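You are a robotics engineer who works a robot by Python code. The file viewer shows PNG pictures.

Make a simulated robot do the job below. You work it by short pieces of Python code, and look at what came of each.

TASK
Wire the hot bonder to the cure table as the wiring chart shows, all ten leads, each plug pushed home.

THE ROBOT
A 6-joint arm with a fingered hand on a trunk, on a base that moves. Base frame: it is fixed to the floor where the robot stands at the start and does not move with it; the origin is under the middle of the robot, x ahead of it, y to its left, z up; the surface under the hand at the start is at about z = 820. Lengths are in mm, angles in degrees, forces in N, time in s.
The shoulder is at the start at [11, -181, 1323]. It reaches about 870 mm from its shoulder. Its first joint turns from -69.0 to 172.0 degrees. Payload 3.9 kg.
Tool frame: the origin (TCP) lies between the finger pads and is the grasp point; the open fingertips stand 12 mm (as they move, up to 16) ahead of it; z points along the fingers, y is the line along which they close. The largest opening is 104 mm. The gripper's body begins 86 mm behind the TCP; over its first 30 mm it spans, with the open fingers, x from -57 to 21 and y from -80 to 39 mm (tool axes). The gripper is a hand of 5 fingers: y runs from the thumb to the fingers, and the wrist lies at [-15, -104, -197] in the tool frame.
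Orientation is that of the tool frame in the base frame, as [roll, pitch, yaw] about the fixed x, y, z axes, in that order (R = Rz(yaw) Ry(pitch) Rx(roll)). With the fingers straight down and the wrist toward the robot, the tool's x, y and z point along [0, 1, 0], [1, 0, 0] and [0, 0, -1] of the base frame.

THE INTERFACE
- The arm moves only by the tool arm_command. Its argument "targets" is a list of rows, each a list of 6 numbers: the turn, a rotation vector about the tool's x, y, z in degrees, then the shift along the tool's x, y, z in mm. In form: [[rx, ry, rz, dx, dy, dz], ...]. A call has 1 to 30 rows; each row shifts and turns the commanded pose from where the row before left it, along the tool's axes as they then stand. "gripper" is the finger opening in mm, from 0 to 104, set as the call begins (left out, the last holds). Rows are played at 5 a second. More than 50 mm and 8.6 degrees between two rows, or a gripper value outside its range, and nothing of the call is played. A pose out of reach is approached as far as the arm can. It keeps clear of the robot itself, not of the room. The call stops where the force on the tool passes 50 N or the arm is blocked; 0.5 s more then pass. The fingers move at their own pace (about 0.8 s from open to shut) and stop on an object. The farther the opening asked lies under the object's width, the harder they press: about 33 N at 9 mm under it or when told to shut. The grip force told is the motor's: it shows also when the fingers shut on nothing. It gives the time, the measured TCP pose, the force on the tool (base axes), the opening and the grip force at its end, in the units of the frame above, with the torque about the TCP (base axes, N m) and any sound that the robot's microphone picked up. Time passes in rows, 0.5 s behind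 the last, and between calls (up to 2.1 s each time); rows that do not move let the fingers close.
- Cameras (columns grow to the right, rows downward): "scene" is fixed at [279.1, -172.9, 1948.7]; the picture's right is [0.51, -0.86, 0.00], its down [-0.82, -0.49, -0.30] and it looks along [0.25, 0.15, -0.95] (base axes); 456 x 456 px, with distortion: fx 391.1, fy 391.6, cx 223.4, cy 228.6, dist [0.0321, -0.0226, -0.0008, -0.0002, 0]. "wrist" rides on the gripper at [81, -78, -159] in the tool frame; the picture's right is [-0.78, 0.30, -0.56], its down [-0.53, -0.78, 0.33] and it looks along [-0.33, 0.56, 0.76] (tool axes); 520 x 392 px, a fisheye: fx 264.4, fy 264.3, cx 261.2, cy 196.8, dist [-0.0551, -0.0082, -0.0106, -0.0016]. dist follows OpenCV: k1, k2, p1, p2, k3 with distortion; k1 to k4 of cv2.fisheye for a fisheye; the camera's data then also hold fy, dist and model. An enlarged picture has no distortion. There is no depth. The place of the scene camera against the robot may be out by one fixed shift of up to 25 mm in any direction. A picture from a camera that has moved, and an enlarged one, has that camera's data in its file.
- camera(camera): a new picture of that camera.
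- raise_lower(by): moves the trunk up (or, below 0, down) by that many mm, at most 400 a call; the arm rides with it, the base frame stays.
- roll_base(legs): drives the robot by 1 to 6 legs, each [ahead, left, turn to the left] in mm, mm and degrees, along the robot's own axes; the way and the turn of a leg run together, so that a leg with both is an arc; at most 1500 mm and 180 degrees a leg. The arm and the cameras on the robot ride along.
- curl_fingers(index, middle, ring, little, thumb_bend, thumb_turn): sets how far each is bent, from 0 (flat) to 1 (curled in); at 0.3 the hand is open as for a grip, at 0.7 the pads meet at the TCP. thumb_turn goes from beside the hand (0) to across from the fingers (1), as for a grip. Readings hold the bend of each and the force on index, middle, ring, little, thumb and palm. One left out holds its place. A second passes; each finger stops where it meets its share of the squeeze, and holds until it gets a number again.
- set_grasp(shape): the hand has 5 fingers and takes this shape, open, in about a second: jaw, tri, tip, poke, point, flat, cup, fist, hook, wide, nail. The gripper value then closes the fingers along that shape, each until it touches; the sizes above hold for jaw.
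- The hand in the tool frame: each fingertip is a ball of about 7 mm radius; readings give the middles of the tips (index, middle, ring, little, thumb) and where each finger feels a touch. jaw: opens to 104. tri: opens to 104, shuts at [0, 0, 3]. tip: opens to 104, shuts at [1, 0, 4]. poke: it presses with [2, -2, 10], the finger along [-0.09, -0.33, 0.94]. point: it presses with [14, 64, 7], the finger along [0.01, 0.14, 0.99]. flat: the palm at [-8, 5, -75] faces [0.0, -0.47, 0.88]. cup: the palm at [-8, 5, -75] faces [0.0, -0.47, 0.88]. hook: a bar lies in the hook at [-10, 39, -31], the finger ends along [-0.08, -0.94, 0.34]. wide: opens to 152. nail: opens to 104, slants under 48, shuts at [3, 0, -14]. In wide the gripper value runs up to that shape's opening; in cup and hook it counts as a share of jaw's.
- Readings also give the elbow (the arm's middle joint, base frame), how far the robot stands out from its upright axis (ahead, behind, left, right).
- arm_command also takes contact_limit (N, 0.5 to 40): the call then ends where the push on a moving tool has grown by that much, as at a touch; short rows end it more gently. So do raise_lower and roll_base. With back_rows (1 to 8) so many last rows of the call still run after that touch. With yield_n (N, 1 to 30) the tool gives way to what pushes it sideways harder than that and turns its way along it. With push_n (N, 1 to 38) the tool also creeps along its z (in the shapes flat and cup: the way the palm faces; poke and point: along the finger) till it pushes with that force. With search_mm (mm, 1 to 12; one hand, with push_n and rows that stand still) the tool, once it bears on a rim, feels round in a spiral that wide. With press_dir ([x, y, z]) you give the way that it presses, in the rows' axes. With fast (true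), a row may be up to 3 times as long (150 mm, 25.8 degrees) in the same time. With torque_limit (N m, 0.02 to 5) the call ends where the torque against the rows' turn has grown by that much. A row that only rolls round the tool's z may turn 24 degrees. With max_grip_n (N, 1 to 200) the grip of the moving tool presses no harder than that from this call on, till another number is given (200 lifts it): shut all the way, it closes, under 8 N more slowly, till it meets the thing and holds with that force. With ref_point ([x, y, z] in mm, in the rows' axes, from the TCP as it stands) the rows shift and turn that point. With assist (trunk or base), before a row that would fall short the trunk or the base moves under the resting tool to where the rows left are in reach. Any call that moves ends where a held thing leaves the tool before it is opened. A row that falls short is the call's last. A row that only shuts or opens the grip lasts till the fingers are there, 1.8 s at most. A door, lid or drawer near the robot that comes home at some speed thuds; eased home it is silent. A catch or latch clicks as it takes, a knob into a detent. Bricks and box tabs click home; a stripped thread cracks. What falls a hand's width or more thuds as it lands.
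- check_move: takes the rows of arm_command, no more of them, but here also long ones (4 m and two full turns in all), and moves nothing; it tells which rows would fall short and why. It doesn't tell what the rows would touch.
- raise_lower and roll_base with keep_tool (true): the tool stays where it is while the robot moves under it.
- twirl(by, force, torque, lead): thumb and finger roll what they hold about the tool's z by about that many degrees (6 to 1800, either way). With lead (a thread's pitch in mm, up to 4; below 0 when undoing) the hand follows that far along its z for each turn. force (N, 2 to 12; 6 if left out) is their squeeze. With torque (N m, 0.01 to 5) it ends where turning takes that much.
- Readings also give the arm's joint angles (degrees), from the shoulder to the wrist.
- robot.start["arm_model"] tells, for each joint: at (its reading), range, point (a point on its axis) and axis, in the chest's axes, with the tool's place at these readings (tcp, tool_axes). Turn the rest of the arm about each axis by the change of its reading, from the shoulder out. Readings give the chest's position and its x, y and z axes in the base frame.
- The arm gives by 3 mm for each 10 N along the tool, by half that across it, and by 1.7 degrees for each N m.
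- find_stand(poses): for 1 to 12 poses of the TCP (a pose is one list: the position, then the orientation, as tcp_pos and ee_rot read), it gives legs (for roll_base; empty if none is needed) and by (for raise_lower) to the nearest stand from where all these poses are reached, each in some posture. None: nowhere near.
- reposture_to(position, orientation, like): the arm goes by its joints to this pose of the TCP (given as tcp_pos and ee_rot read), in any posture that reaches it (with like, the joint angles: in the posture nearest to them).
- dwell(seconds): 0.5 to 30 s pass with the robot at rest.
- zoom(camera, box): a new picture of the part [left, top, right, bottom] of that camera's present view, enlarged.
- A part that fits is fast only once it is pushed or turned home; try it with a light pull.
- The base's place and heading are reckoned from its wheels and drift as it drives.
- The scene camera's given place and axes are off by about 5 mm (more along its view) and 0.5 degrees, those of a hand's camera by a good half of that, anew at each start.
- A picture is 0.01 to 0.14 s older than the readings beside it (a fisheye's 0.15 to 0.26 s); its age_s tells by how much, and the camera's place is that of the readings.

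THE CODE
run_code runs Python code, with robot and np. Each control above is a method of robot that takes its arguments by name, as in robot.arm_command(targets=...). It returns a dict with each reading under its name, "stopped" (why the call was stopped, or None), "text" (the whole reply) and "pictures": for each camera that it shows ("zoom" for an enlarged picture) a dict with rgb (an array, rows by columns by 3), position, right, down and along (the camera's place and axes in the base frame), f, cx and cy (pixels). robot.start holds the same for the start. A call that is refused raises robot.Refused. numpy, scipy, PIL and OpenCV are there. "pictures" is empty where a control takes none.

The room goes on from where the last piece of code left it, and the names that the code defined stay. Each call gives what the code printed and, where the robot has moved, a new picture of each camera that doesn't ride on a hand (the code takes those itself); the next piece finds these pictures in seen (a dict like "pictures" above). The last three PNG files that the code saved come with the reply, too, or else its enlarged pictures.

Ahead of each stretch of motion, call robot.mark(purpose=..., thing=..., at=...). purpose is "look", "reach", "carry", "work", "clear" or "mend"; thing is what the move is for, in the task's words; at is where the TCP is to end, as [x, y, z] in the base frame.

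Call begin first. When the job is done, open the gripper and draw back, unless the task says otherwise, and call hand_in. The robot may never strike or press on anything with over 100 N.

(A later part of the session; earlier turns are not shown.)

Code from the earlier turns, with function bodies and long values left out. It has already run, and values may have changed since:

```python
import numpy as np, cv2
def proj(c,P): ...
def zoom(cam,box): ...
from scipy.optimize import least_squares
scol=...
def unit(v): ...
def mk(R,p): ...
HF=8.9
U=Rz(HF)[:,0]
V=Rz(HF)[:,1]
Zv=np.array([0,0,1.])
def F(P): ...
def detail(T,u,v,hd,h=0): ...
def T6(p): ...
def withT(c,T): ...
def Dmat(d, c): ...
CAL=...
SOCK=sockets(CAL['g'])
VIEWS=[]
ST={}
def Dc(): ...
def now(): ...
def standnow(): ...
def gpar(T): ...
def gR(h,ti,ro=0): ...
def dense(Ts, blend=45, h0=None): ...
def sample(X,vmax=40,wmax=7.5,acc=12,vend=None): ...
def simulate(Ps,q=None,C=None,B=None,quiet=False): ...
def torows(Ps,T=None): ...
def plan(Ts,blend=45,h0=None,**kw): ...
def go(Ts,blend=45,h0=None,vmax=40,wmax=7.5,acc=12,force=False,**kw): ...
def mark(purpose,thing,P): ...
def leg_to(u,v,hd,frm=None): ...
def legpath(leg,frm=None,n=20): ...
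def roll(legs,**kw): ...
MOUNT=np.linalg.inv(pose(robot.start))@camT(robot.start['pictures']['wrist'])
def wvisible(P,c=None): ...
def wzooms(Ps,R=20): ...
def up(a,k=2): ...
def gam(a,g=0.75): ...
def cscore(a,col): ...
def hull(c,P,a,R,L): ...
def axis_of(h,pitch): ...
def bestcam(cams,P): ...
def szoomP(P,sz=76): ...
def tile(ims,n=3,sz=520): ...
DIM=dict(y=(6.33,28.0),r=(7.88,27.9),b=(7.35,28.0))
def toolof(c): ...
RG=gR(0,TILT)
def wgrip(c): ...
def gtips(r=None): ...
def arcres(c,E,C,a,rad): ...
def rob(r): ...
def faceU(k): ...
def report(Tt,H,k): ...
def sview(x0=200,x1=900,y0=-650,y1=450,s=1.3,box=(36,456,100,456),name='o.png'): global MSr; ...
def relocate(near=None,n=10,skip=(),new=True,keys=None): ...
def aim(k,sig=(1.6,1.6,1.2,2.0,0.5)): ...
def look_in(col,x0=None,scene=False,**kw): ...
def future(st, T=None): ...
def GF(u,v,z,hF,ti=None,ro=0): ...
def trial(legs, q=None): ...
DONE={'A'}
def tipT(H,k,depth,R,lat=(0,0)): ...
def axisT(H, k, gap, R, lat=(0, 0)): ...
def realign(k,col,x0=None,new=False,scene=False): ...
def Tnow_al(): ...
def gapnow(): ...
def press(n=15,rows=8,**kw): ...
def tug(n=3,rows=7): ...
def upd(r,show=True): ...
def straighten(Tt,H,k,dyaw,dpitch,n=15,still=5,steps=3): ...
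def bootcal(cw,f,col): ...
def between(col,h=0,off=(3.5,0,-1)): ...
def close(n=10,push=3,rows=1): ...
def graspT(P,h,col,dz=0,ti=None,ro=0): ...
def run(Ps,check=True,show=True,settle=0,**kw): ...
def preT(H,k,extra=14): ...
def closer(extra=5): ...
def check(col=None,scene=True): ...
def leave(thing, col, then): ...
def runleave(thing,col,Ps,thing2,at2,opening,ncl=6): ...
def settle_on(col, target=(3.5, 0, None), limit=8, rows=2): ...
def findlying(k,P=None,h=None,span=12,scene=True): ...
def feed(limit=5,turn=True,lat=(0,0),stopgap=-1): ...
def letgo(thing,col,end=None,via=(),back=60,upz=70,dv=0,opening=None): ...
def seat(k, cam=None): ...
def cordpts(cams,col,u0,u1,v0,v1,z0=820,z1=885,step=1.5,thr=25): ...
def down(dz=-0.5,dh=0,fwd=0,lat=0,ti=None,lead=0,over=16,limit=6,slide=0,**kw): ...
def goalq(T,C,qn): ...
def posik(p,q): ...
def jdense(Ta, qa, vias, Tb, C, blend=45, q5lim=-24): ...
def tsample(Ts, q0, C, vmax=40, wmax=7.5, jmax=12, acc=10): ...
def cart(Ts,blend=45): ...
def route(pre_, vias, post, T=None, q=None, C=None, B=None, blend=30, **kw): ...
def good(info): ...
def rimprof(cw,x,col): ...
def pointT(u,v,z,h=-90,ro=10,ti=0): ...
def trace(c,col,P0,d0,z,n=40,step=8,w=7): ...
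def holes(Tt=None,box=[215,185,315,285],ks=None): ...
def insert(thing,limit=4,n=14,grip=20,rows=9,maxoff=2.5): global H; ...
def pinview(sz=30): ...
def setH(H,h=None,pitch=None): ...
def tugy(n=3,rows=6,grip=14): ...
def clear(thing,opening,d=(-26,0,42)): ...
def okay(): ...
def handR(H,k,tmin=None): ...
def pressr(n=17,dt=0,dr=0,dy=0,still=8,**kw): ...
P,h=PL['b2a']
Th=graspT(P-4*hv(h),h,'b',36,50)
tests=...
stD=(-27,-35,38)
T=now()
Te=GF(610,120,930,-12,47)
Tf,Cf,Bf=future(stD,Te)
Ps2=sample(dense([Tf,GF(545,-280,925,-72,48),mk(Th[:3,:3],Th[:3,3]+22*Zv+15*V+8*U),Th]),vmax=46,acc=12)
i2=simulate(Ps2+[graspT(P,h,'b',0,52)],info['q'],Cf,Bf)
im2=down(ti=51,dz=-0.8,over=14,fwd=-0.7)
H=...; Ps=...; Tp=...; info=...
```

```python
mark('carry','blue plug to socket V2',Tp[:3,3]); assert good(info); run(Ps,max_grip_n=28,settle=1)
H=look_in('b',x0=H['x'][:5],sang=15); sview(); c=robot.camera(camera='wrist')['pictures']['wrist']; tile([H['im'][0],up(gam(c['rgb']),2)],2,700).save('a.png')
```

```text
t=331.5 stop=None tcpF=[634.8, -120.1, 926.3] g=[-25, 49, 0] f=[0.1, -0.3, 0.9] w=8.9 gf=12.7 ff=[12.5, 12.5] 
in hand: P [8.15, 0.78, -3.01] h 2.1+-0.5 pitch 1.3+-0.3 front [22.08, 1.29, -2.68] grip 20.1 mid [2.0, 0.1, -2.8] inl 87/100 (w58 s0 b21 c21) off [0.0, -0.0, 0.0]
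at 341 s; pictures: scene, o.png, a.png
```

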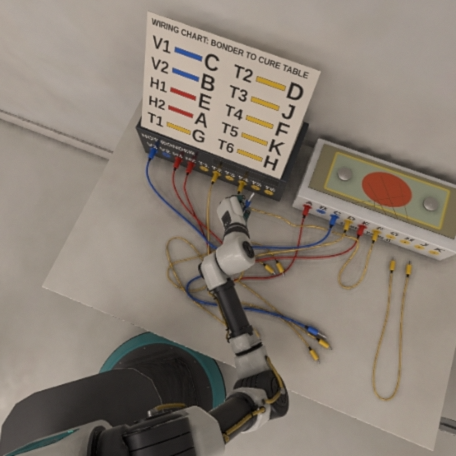

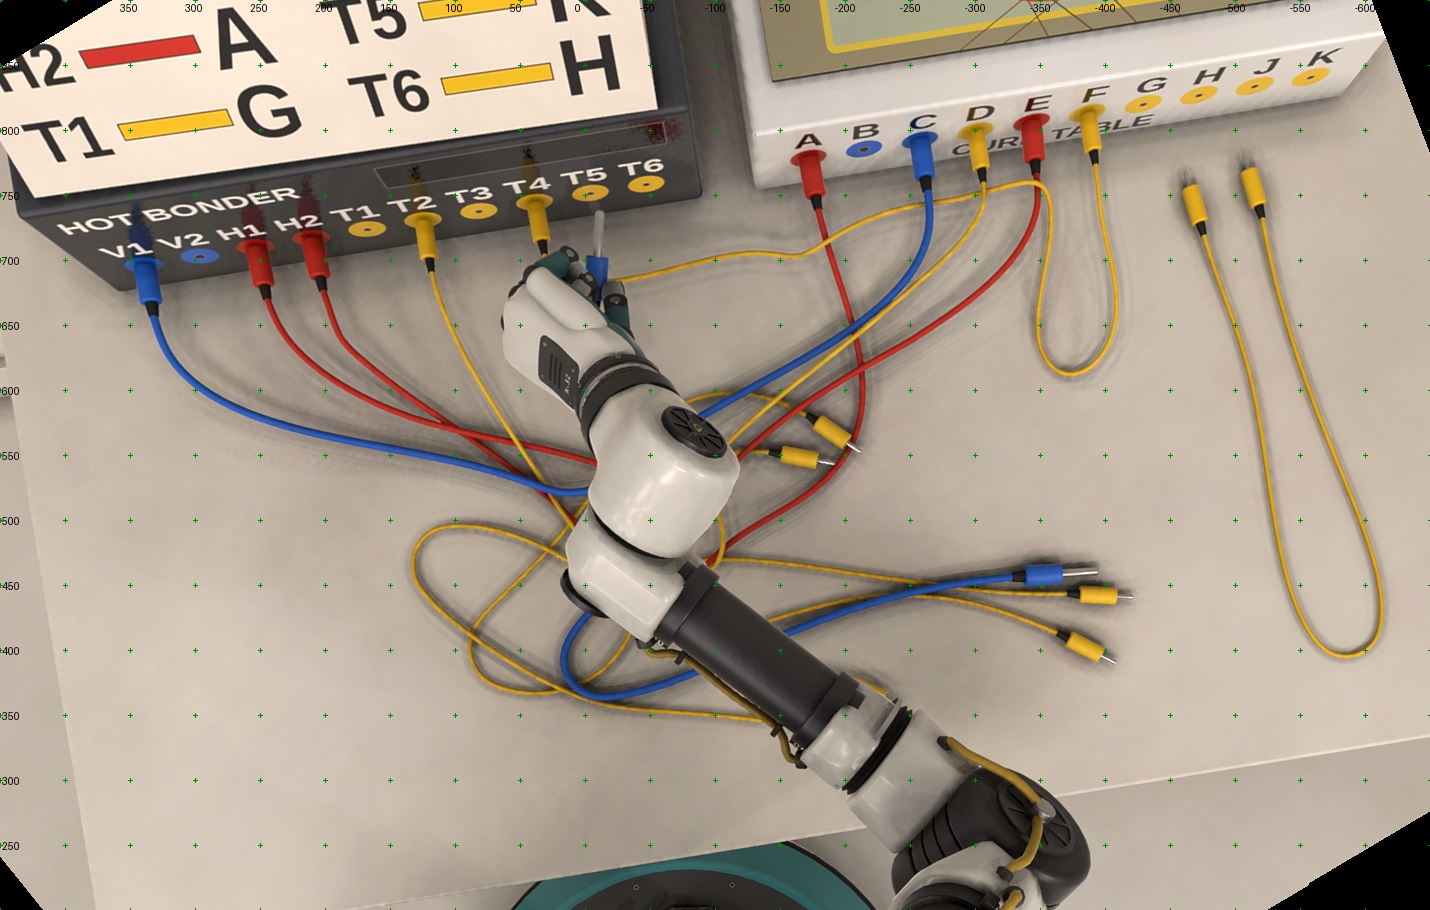

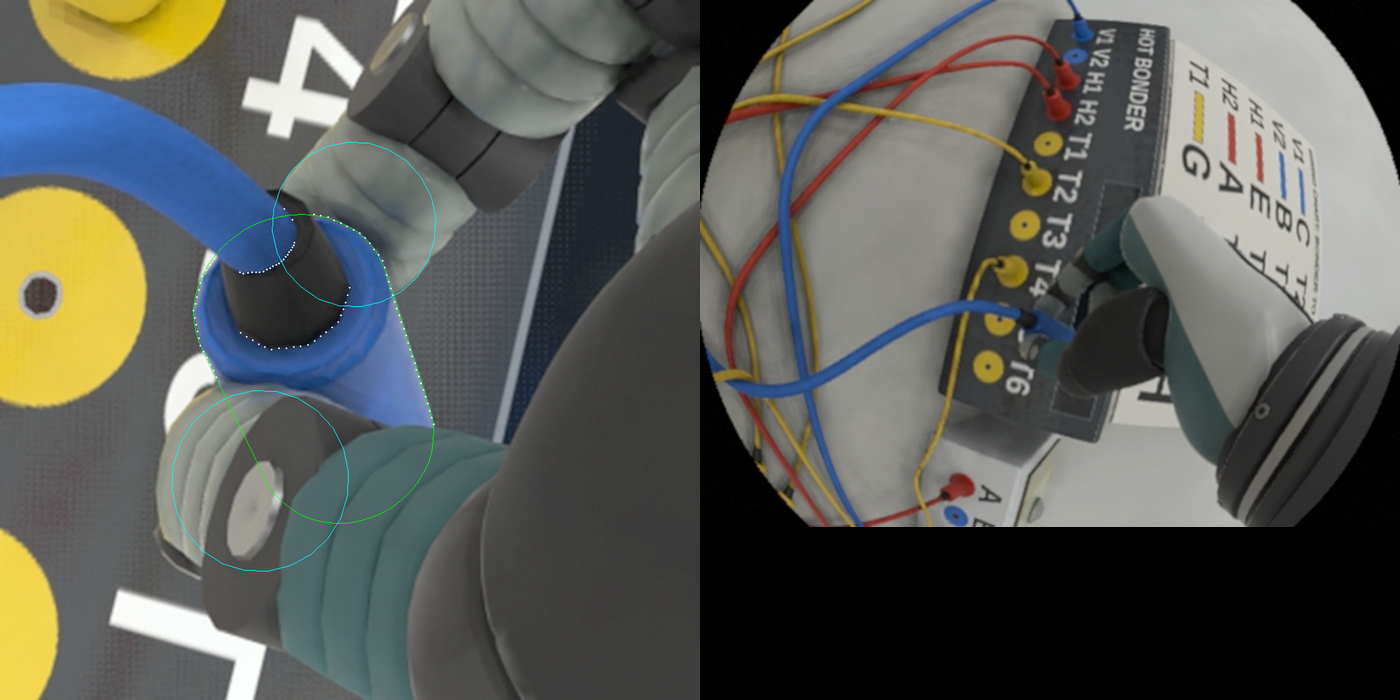

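```python
Tp=preT(H,'V2',13); print(F(Tp[:3,3]),gpar(Tp)-[HF,0,0])
go([GF(645,40,918,-6,48),GF(650,150,897,0,47),mk(Tp[:3,:3],Tp[:3,3]+10*Zv-2*U),Tp],blend=35,vmax=28,acc=6,settle=2)
H=realign('V2','b',x0=H['x'][:5]); print(list(VIEWS[-1]['ob']))
tile([H['im'][0],holes(ks=['V1','V2','H1','H2','T1'],box=[200,185,380,365]),pinview(40)],3,620).save('a.png'); sview()
```

```text
[659.7 169.4 868.4] [-0.8 45.7  0. ]
sim n=16 err 0.0 dq 6 col 2 tb 117 bx 88 |q5| 37 jm [60, 25, 42, 148, 69, 97] end [30, 2, 62, 14, -37, -75]
t=347.7 stop=None tcpF=[659.2, 169.5, 870.0] g=[-1, 46, 0] f=[0.4, -0.8, 0.4] w=6.9 gf=27.7 ff=[27.1, 27.7] [('mean force', [0.0, -0.7, -0.1])]
Traceback (most recent call last):
  File "code188", line 3, in <module>
    H=realign('V2','b',x0=H['x'][:5]); print(list(VIEWS[-1]['ob']))
ValueError: operands could not be broadcast together with shapes (0,) (3,)
at 348 s; pictures: scene, 1514_zoom.png, 1515_zoom.png, 1516_zoom.png
```

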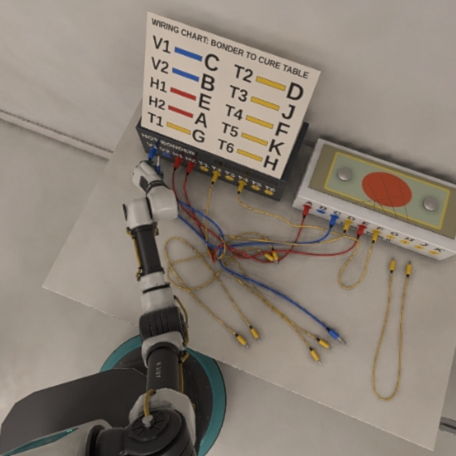

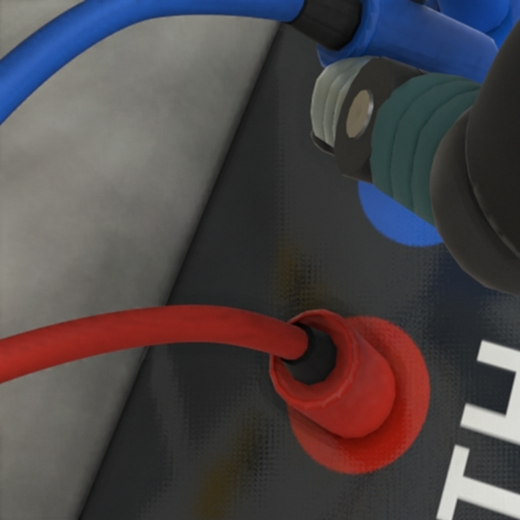

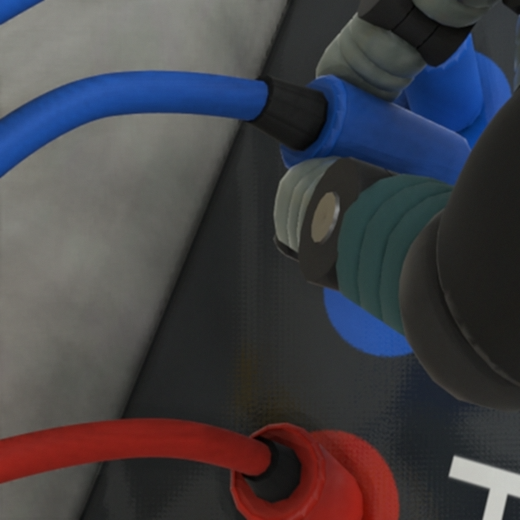

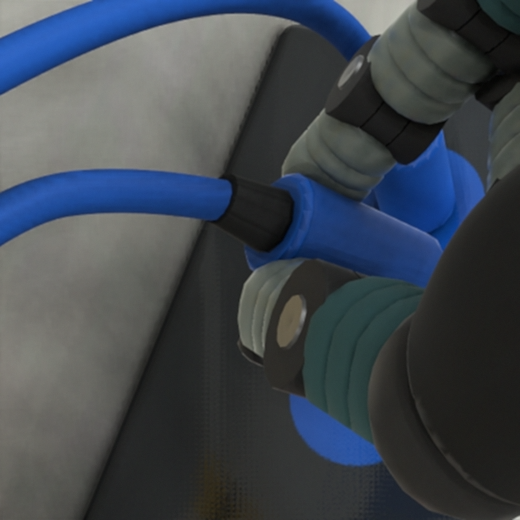

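```python
VIEWS.pop() if not VIEWS[-1]['ob'] else None
sview()
best=None
for p0 in (25,35,45,55):
    gt=gtips(); mid=(gt[0]+gt[4])/2; Hh=look_in('b',x0=np.r_[mid+5*axis_of(5,p0),5,p0],sang=60)
    if best is None or Hh['n']>best['n']: best=Hh
H=best; cs=zoom('scene',[150,190,300,340]); tile([H['im'][0],up(gam(cs['rgb']),2)],2,800).save('a.png')
```

```text
in hand: P [9.18, 2.69, 1.05] h 13.9+-0.5 pitch 38.5+-0.6 front [19.78, 5.31, 9.73] grip 21.1 mid [3.0, 0.8, -2.2] inl 59/70 (w28 s0 b21 c21) off [0.0, 0.0, -0.0]
in hand: P [9.14, 2.68, 1.07] h 13.9+-0.5 pitch 38.5+-0.6 front [19.74, 5.29, 9.75] grip 21.0 mid [3.0, 0.8, -2.2] inl 59/70 (w28 s0 b21 c21) off [-0.0, 0.0, -0.0]
in hand: P [9.18, 2.71, 1.05] h 13.9+-0.5 pitch 38.5+-0.6 front [19.79, 5.34, 9.73] grip 21.1 mid [3.0, 0.8, -2.2] inl 58/70 (w28 s0 b21 c21) off [-0.0, 0.0, -0.0]
in hand: P [9.15, 2.69, 1.06] h 13.9+-0.5 pitch 38.5+-0.6 front [19.75, 5.31, 9.74] grip 21.0 mid [3.0, 0.8, -2.2] inl 59/70 (w28 s0 b21 c21) off [-0.0, -0.0, 0.0]
at 348 s; pictures: o.png, a.png
```

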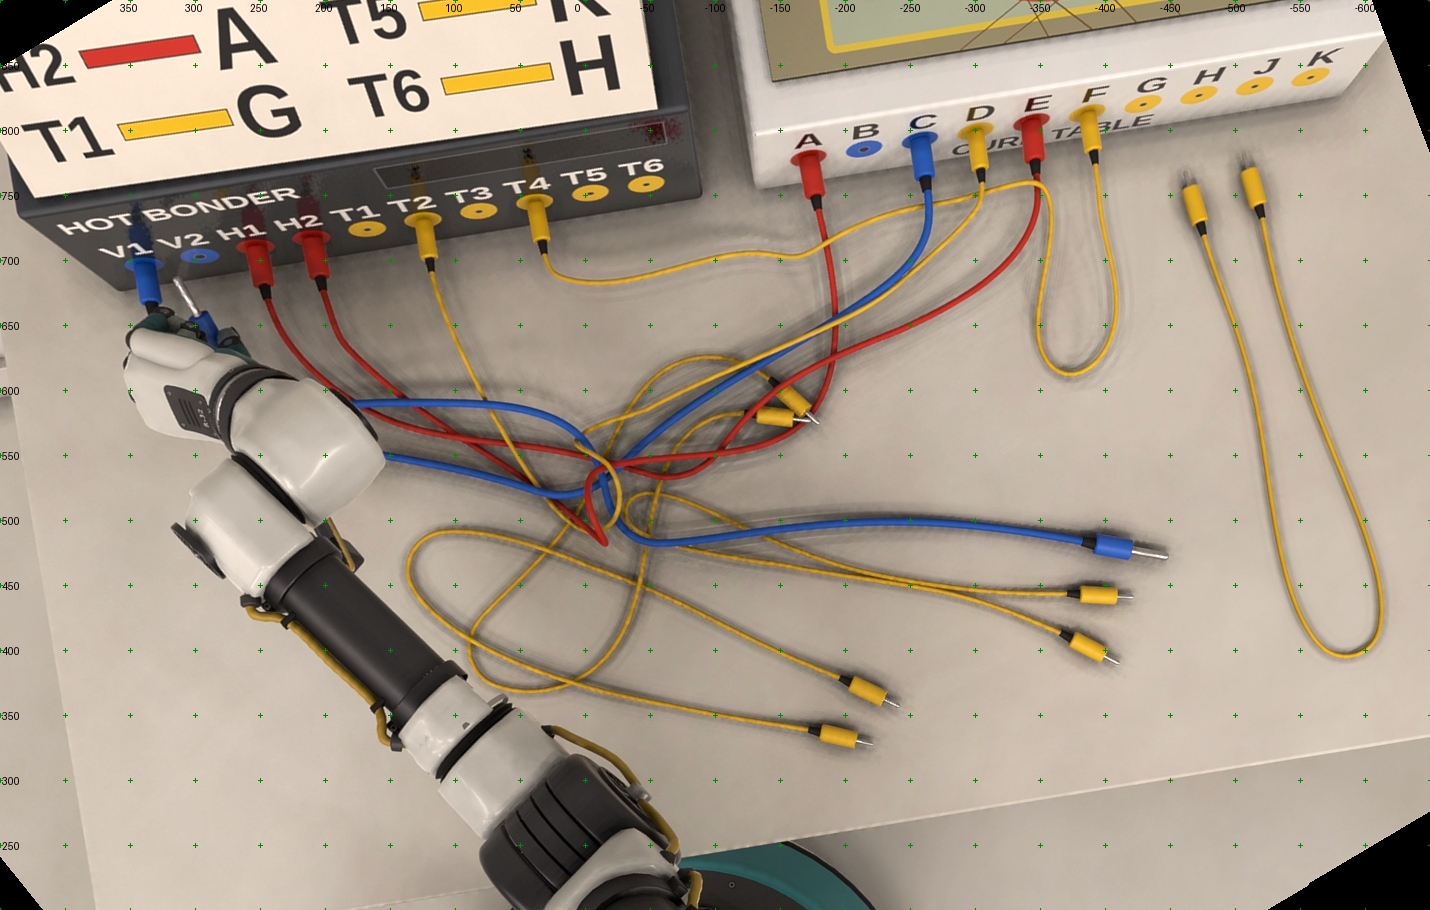

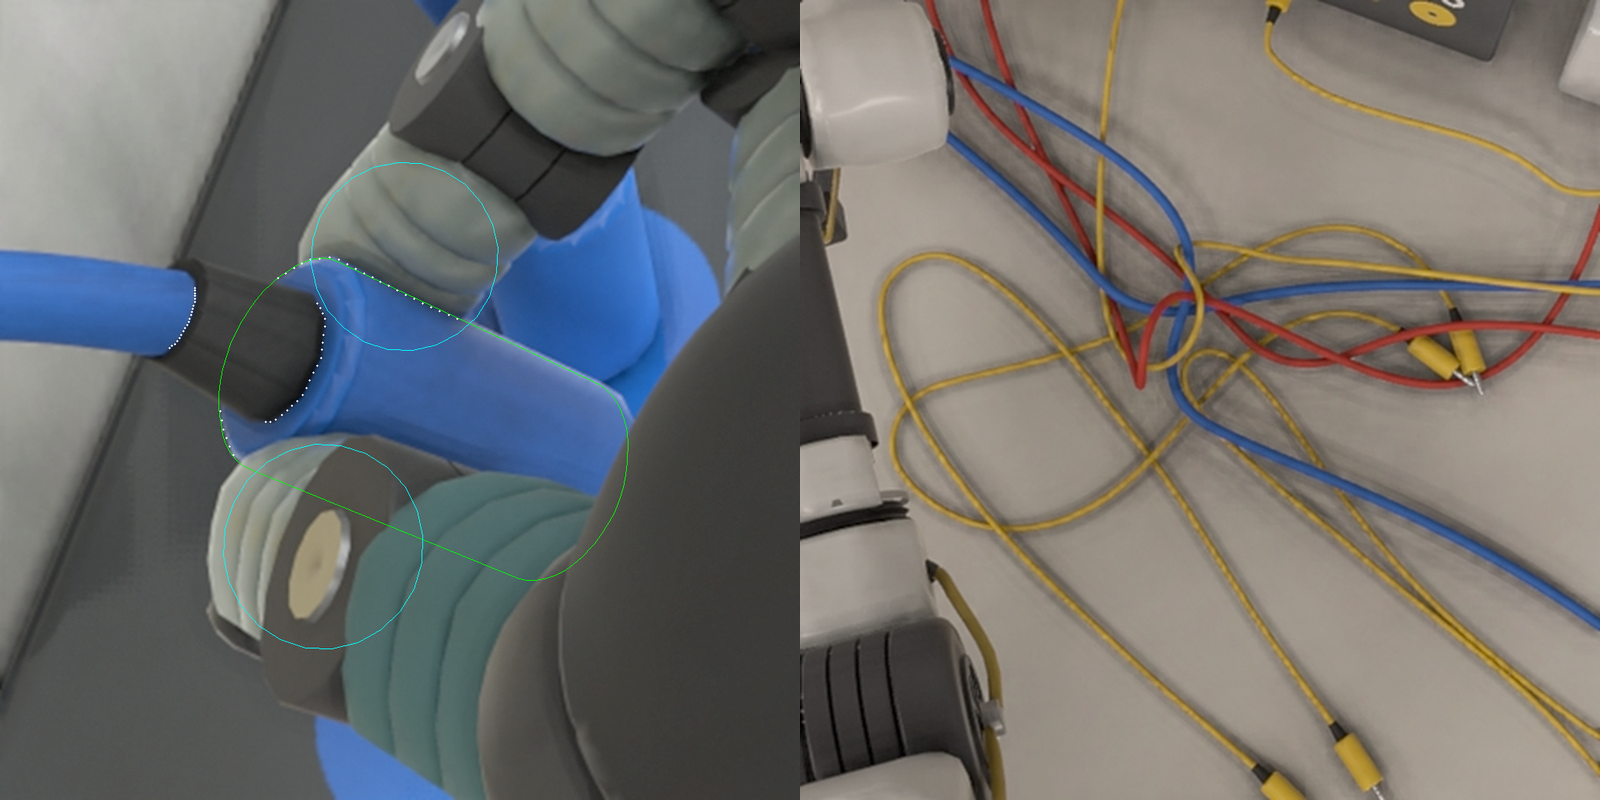

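```python
def discfit(near,Tt0=None,n=5,draw=True,sig=2.0):
    ks=[k for k in sorted(SOCK,key=lambda k:np.linalg.norm(SOCK[k]-near)) if wvisible(SOCK[k])][:n]
    Ws=wzooms([SOCK[k] for k in ks],R=24); Tt0=Dc()@toolof(Ws[0]) if Tt0 is None else Tt0; X=MOUNT@T6(CAL['X']); x=np.zeros(6); th=np.radians(np.arange(0,360,5.))
    def camat(c,x): return withT(c,Tt0@MOUNT@T6(x)@T6(CAL['X']))
    for rg in (3.0,1.2,0.7):
        obs=[]
        for k in ks:
            c0=bestcam([camat(c,x) for c in Ws],SOCK[k]); raw=[c for c in Ws if c['rgb'] is c0['rgb']][0]; col=scol[k]; u=faceU(k); vv=np.cross(Zv,u)
            sc=cv2.GaussianBlur(cscore(c0['rgb'],col),(0,0),0.7); t=np.arange(-rg-0.8,rg+0.801,0.05); kk=16; E=[]
            eq=hull(c0,SOCK[k]-u*14,u,DIM[col][0]+1.2,31)[1] if k in DONE else None
            for a in th:
                e=np.cos(a)*vv+np.sin(a)*Zv; Q=proj(c0,SOCK[k]+e*(13.6+t)[:,None]).astype(np.float32)
                if Q.min()<1 or Q[:,0].max()>sc.shape[1]-2 or Q[:,1].max()>sc.shape[0]-2: continue
                p=cv2.remap(sc,Q[None,:,0],Q[None,:,1],cv2.INTER_LINEAR)[0]; d=p[:-2*kk]-p[2*kk:]; j=(d-12*np.gradient(p)[kk:-kk]).argmax(); hi,lo=p[j],p[j+2*kk]
                if hi-lo<22 or lo>0.35*hi: continue
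                seg=p[j:j+2*kk+1]; m=(hi+lo)/2; ii=np.where((seg[:-1]>=m)&(seg[1:]<m))[0]
                if not len(ii): continue
                ii=ii[0]; w=(seg[ii]-m)/(seg[ii]-seg[ii+1]); q=Q[j+ii]*(1-w)+Q[j+ii+1]*w
                if eq is not None and (eq[:,:2]@q+eq[:,2]).max()<0: continue
                E.append(q)
            if len(E)>=4: obs.append((k,raw,np.array(E,float)))
        def f(x):
            r=[arcres(camat(raw,x),E,SOCK[k],faceU(k),13.6)/(0.15*max(rg,1)) for k,raw,E in obs]
            return np.r_[rob(np.concatenate(r+[np.zeros(0)])),2*x/[sig,sig,sig,.2,.2,.2]]
        s=least_squares(f,x); x=s.x
    Tt=Tt0@MOUNT@T6(x)@np.linalg.inv(MOUNT); sd=2*np.sqrt(np.diag(np.linalg.pinv(s.jac.T@s.jac)))
    print('discfit',[(k,len(E)) for k,_,E in obs],'inl',int((np.abs(s.fun[:-6])<1.3).sum()),len(s.fun)-6,'x',x.round(2).tolist(),'tcp shift',F(Tt[:3,3]-Tt0[:3,3]).round(2).tolist())
    return Tt
def realign2(k,col,x0=None,sang=15,n=5,**kw):
    Tt=discfit(SOCK[k],n=n); H=look_in(col,x0=x0,sang=sang,**kw); report(Tt,H,k); ST['al']=(k,H,Tt,ST['r']); return H
H=realign2('V2','b',x0=H['x'][:5],sang=60)
tile([holes(ks=['V1','V2','H1','H2','T1'],box=[200,185,380,365]),pinview(40)],2,800).save('a.png')
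```

```text
discfit [('V2', 23), ('V1', 17), ('H1', 53), ('H2', 52)] inl 139 145 x [0.5, -3.32, 1.16, 0.11, 0.03, 0.03] tcp shift [-1.15, 3.73, -0.35]
in hand: P [9.16, 2.69, 1.07] h 13.9+-0.5 pitch 38.5+-0.6 front [19.76, 5.3, 9.75] grip 21.1 mid [3.0, 0.8, -2.2] inl 58/70 (w28 s0 b21 c21) off [0.0, -0.0, 0.0]
V2 shoulder [-46.22, 4.62, 13.51] tip [-23.24, 9.65, 31.31] yaw 12.3 pitch 37.1
at 348 s; pictures: a.png
```

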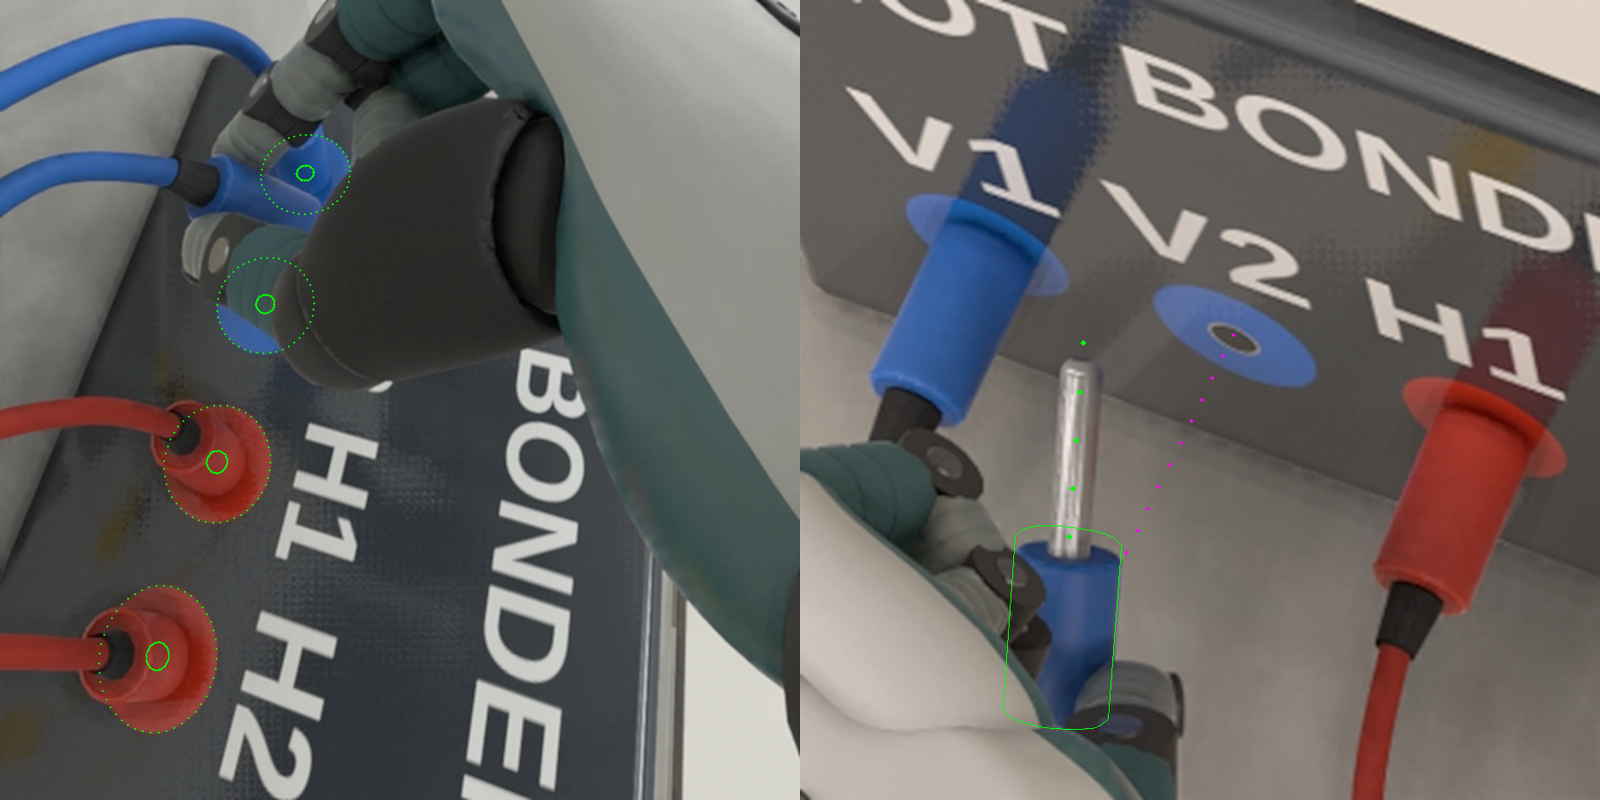

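```python
def adopt(Tt=None):
    Tt=Tnow_al() if Tt is None else Tt; d=(Tt[:3,3]-now()[:3,3])*[1,1,0]; st=CAL['cur']; CAL['d'][st]=CAL['d'][st]+np.r_[d,0,0,0]; CAL['D'][st]=Dmat(CAL['d'][st],CAL['c'][st])
adopt()
Hs=look_in('b',x0=H['x'][:5],sang=60,scene=True)
k,H,Tt,r0=ST['al']
def shiftH(H,d):
    # slide the fitted plug along the wrist camera's line of sight
    H=dict(H); e=unit(H['P']-wgrip(ST['cw'])['position'])*d; H['P']=H['P']+e; H['front']=H['front']+e; gt=gtips(); H['grip']=(H['front']-(gt[0]+gt[4])/2)@H['a']; x=H['x'].copy(); x[:3]=H['P']; H['x']=x
    k,_,Tt,r0=ST['al']; ST['al']=(k,H,Tt,r0); report(Tnow_al(),H,k); return H
H=shiftH(H,-2.5)
R20=gR(-7+HF,21,0); Tg=tipT(H,'V2',-7,R20); report(Tg,H,'V2'); print(F(Tg[:3,3]),detail(Tg,*standnow()))
Ps=sample(dense([Tt,Tg]),vmax=20,wmax=5,acc=7); info=simulate(Ps); print([np.round(F((P_@mk(RG.T,np.zeros(3))@np.r_[H['front']+H['a']*29.5,1])[:3])).tolist() for P_ in Ps])
pinview(40).save('a.png')
```

```text
in hand: P [8.87, 2.5, 1.13] h 13.6+-0.5 pitch 38.4+-0.6 front [19.5, 5.07, 9.79] grip 20.8 mid [3.0, 0.8, -2.2] inl 83/95 (w27 s26 b21 c21) off [-1.7, -0.4, -0.9]
V2 shoulder [-48.43, 3.66, 14.17] tip [-25.45, 8.68, 31.97] yaw 12.3 pitch 37.1
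V2 shoulder [-35.67, -1.92, -6.68] tip [-7.0, -0.0, 0.0] yaw 3.8 pitch 13.1
[667.9 167.2 857. ] m 17 q [46, 6, 41, 26, -49, -65] col 83 tb 151 bx 40
sim n=8 err 0.0 dq 4 col 7 tb 126 bx 40 |q5| 38 jm [95, 25, 38, 138, 66, 98] end [46, 6, 40, 26, -49, -66]
[[700.0, 179.0, 895.0], [703.0, 178.0, 892.0], [707.0, 177.0, 886.0], [710.0, 175.0, 880.0], [713.0, 174.0, 875.0], [715.0, 172.0, 870.0], [717.0, 171.0, 867.0], [717.0, 171.0, 865.0]]
at 348 s; pictures: a.png
```

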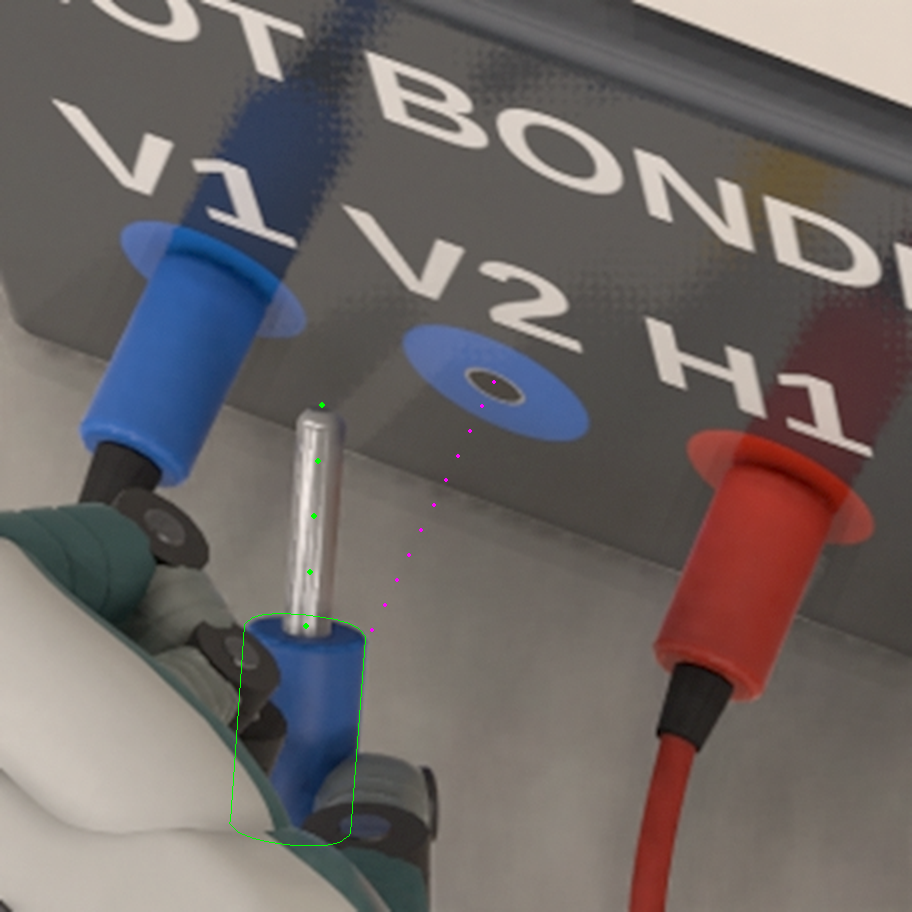

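```python
mark('work','blue plug into socket V2',axisT(H,'V2',0,gR(1+HF,45,0))[:3,3])
upd(robot.arm_command(targets=torows(Ps,Tt)+[[0]*6]*2))
H=realign2('V2','b',x0=H['x'][:5],sang=60)
tile([H['im'][0],pinview(40)],2,800).save('a.png')
```

```text
t=349.8 stop=None tcpF=[668.7, 166.6, 856.1] g=[-7, 21, 0] f=[-0.3, 0.0, -0.3] w=8.2 gf=12.6 ff=[12.6, 12.9] [('mean force', [-0.2, -0.2, -0.0])]
discfit [('H1', 53), ('H2', 53)] inl 104 106 x [-0.22, -0.56, 1.13, 0.07, 0.01, 0.02] tcp shift [0.23, 1.2, -0.77]
in hand: P [8.78, 1.83, 1.6] h 13.6+-0.3 pitch 41.0+-0.5 front [19.01, 4.3, 10.76] grip 21.3 mid [2.4, 0.2, -2.1] inl 82/89 (w47 s0 b21 c21) off [0.0, 0.0, 0.0]
V2 shoulder [-33.67, -2.44, -8.24] tip [-5.29, -0.92, -0.32] yaw 3.1 pitch 15.6
at 350 s; pictures: scene, a.png
```

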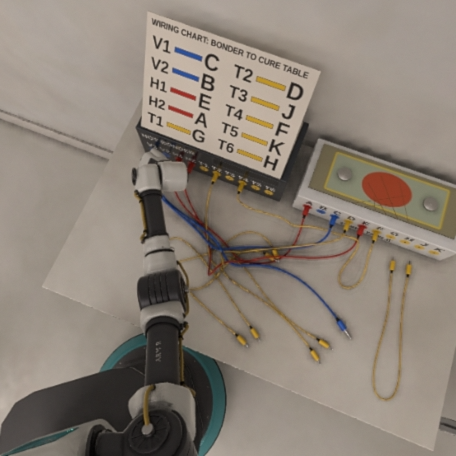

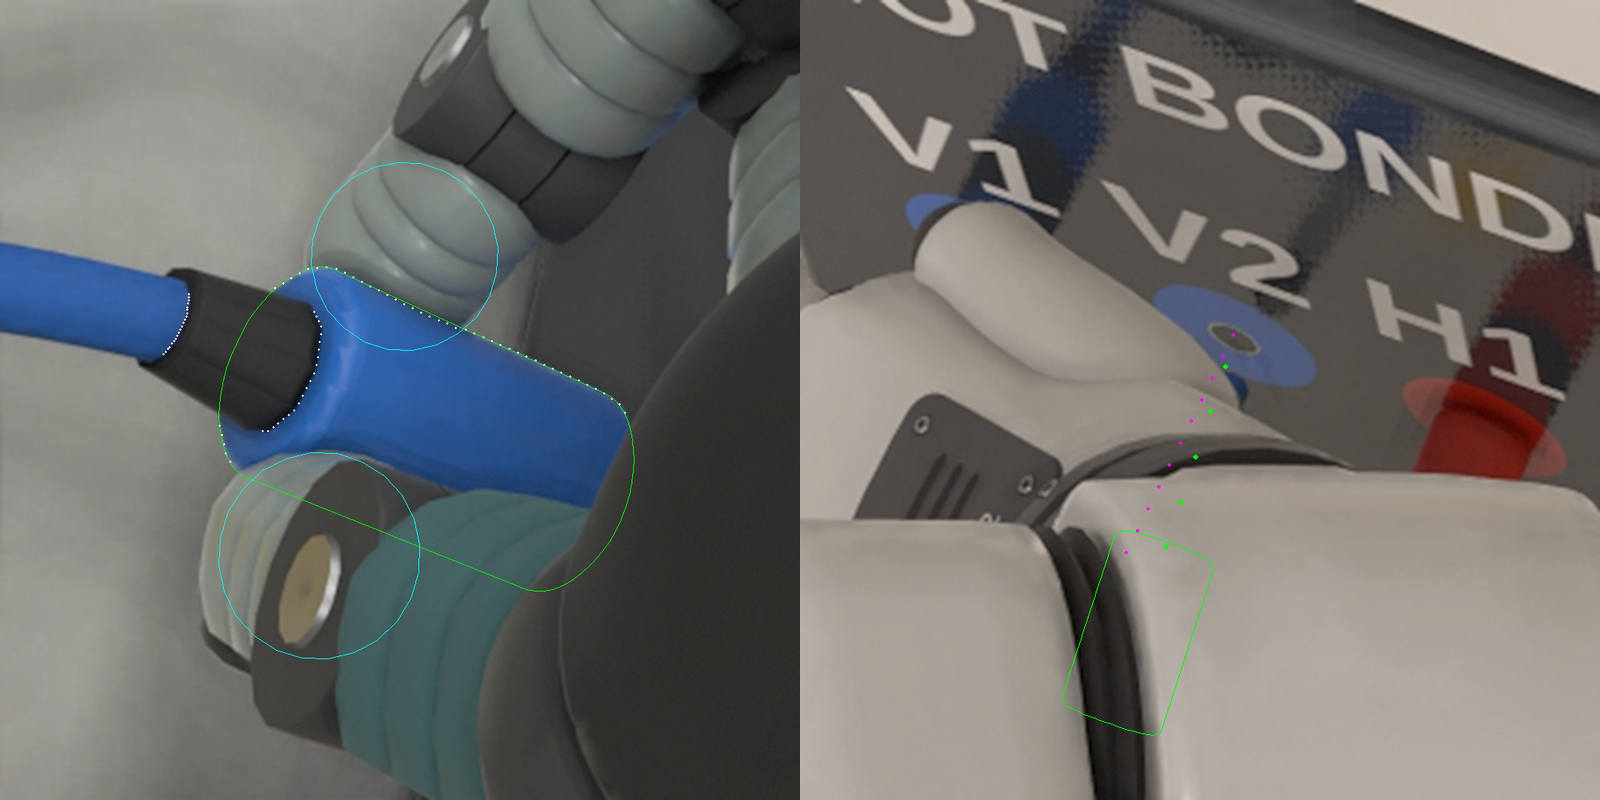

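```python
H=shiftH(H,-2.0); k,H,Tt,r0=ST['al']
R18=gR(-7+HF,19,0); Ps=[tipT(H,k,d,R18) for d in (-4.5,-2.5,-0.5,1.5,3.5)]; report(Ps[-1],H,k); simulate(Ps)
r=upd(robot.arm_command(targets=torows(Ps,Tt),contact_limit=3)); report(Tnow_al(),H,k)
H2=look_in('b',x0=H['x'][:5],sang=60); tile([H2['im'][0],pinview(40)],2,800).save('a.png')
```

```text
V2 shoulder [-35.14, -3.05, -7.03] tip [-6.76, -1.53, 0.89] yaw 3.1 pitch 15.6
V2 shoulder [-25.12, -1.61, -6.95] tip [3.5, -0.0, 0.0] yaw 3.2 pitch 13.6
sim n=5 err 0.0 dq 8 col 79 tb 153 bx 26 |q5| 45 jm [112, 29, 22, 133, 65, 100] end [55, 7, 24, 31, -45, -72]
t=352.2 stop=None tcpF=[678.8, 170.4, 856.8] g=[-7, 19, 0] f=[0.4, -1.0, 0.3] w=8.4 gf=12.7 ff=[12.4, 13.6] 
V2 shoulder [-24.93, 0.79, -7.13] tip [3.71, 2.48, -0.28] yaw 3.4 pitch 13.4
in hand: P [6.44, 1.01, 1.15] h 11.2+-0.3 pitch 44.3+-0.5 front [16.23, 2.96, 10.89] grip 20.4 mid [1.7, 0.2, -3.2] inl 84/91 (w49 s0 b21 c21) off [-0.0, -0.0, -0.0]
at 354 s; pictures: scene, a.png
```

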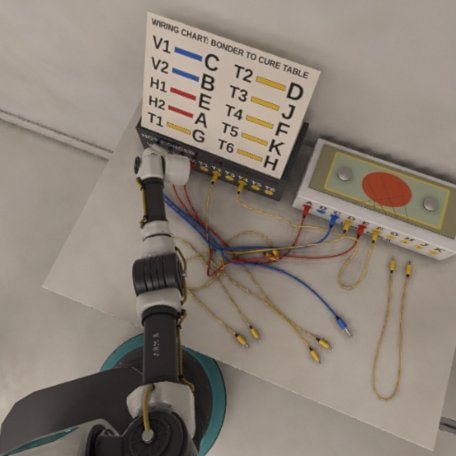

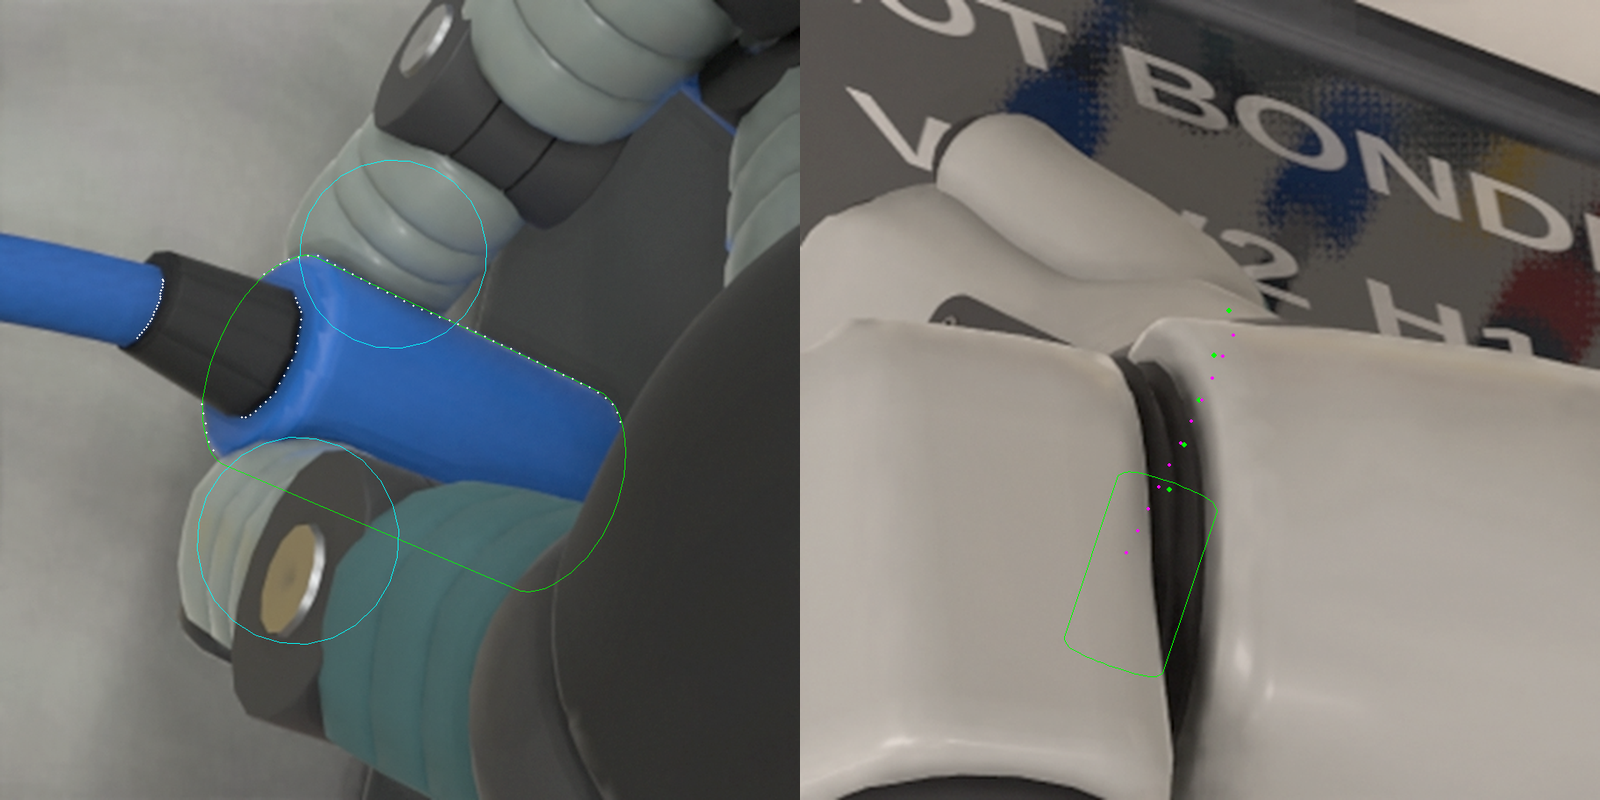

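```python
H=realign2('V2','b',x0=H2['x'][:5],sang=60); H0=H
H=shiftH(H,-2.0)
c=robot.camera(camera='wrist')['pictures']['wrist']; tile([holes(ks=['V1','V2','H1','H2'],box=[200,185,380,365]),up(gam(c['rgb']),2)],2,800).save('a.png'); print(ST['r']['moment'],ST['r']['wrist_force'],ST['r'].get('touch'))
```

```text
discfit [('H1', 53), ('H2', 53)] inl 106 106 x [-0.12, -1.39, 0.31, 0.05, -0.03, -0.05] tcp shift [-0.69, 1.44, -0.13]
in hand: P [7.41, 1.11, 2.27] h 10.2+-0.4 pitch 43.7+-0.6 front [17.34, 2.89, 11.9] grip 21.9 mid [1.7, 0.2, -3.2] inl 83/86 (w44 s0 b21 c21) off [-0.0, -0.0, 0.0]
V2 shoulder [-24.54, -0.08, -6.86] tip [3.84, 0.18, 1.18] yaw 0.5 pitch 15.8
V2 shoulder [-25.96, -0.7, -5.6] tip [2.42, -0.44, 2.44] yaw 0.5 pitch 15.8
[0.01, 0.02, 0.01] [0.5, -0.9, 0.3] [[1.9, 8.4, 4.1], None, None, None, [2.0, -6.9, 2.4]]
at 355 s; pictures: a.png
```

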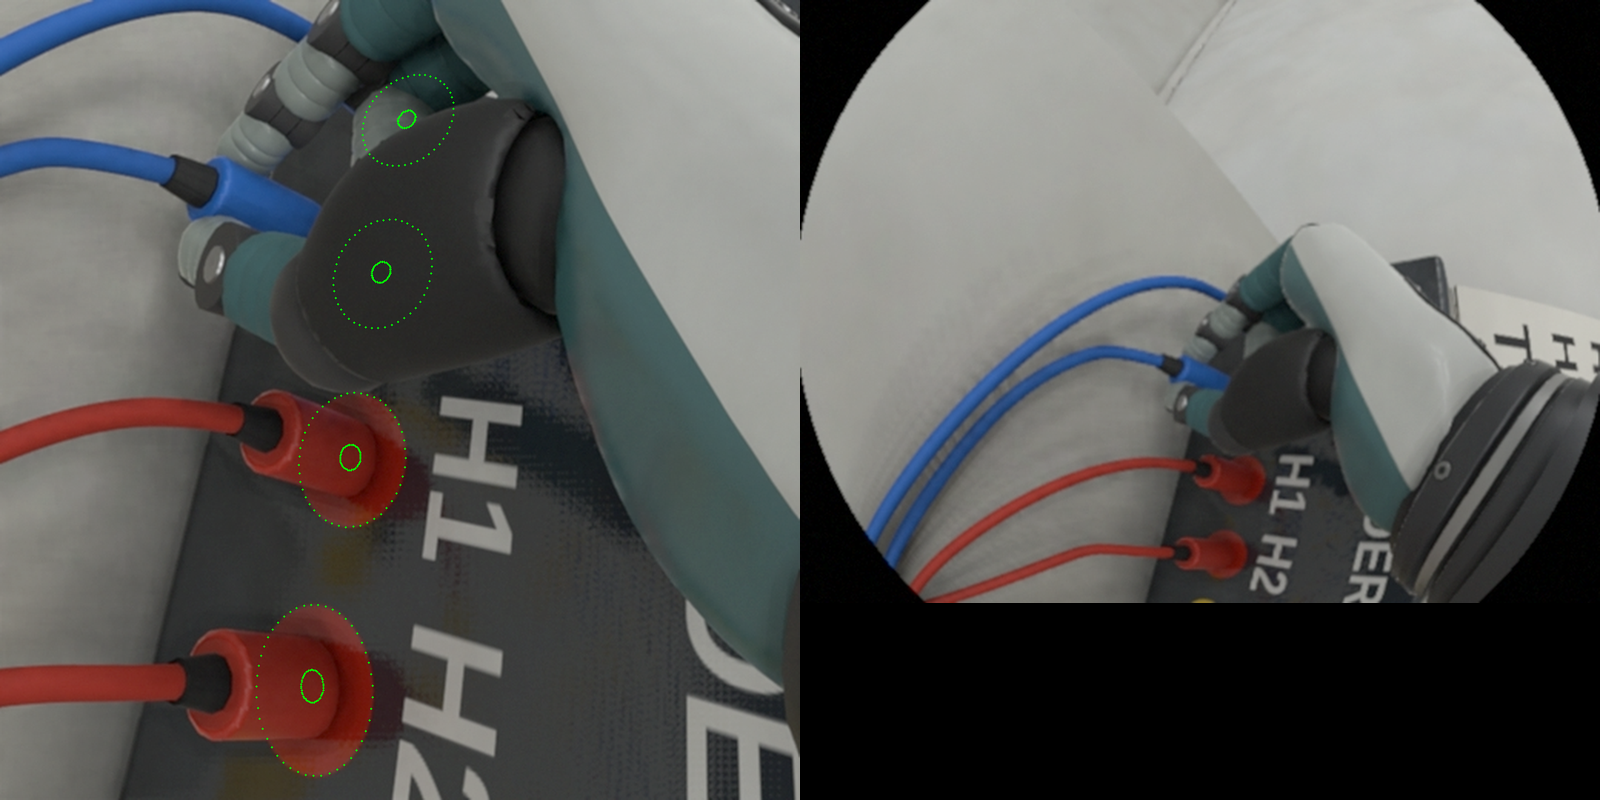

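```python
H=shiftH(H,1.0); k,H,Tt,r0=ST['al']
key=[(26.6,-8,19,-7),(25.3,-4,20,-6.5),(24,-1,22,-6),(22,0,26,-4.5),(20,0,30,-3),(18,0,34,-1.5),(16,0,38,0),(14,0,42,1)]
Ps=[axisT(H,k,g_,gR(hh_+HF,t_,0),lat=(0,z_)) for g_,z_,t_,hh_ in key]; simulate(Ps); print(F(Tt[:3,3]),np.array([F(P_[:3,3]) for P_ in Ps]).round(1))
r=upd(robot.arm_command(targets=torows(Ps,Tt),contact_limit=9)); gapnow(); print(np.round(F(r['moment']),2))
Hn=look_in('b',x0=np.r_[H['x'][:3]*[1,1,0]+[0,0,-2],2,47-gpar(now())[1]],sang=40); tile([Hn['im'][0],up(gam(szoomP(SOCK[k]-12*U,40)['rgb']))],2,800).save('a.png')
```

```text
V2 shoulder [-25.25, -0.39, -6.23] tip [3.13, -0.13, 1.81] yaw 0.5 pitch 15.8
sim n=8 err 0.0 dq 5 col 47 tb 130 bx 28 |q5| 38 jm [104, 28, 25, 135, 67, 91] end [38, 5, 51, 24, -38, -81]
[678.6 170.5 856.1] [[676.4 171.1 860.2]
 [677.7 171.1 864.2]
 [678.9 171.1 867.2]
 [680.7 171.2 868.2]
 [682.5 171.2 868.1]
 [684.2 171.2 868.1]
 [686.  171.2 868.1]
 [687.8 171.2 868. ]]
t=357.2 stop=None tcpF=[682.8, 168.8, 870.4] g=[1, 42, 0] f=[-2.8, -1.0, 0.0] w=7.1 gf=25.3 ff=[16.6, 17.6] 
gap by the hand 19.2  pinch off axis -2.2 1.7
[0. 0. 0.]
in hand: P [6.1, 0.4, -3.79] h -0.9+-0.4 pitch 5.7+-0.4 front [19.98, 0.19, -2.41] grip 18.3 mid [1.6, -0.2, -3.4] inl 72/96 (w54 s0 b21 c21) off [0.0, -0.0, -0.0]
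at 357 s; pictures: scene, a.png
```

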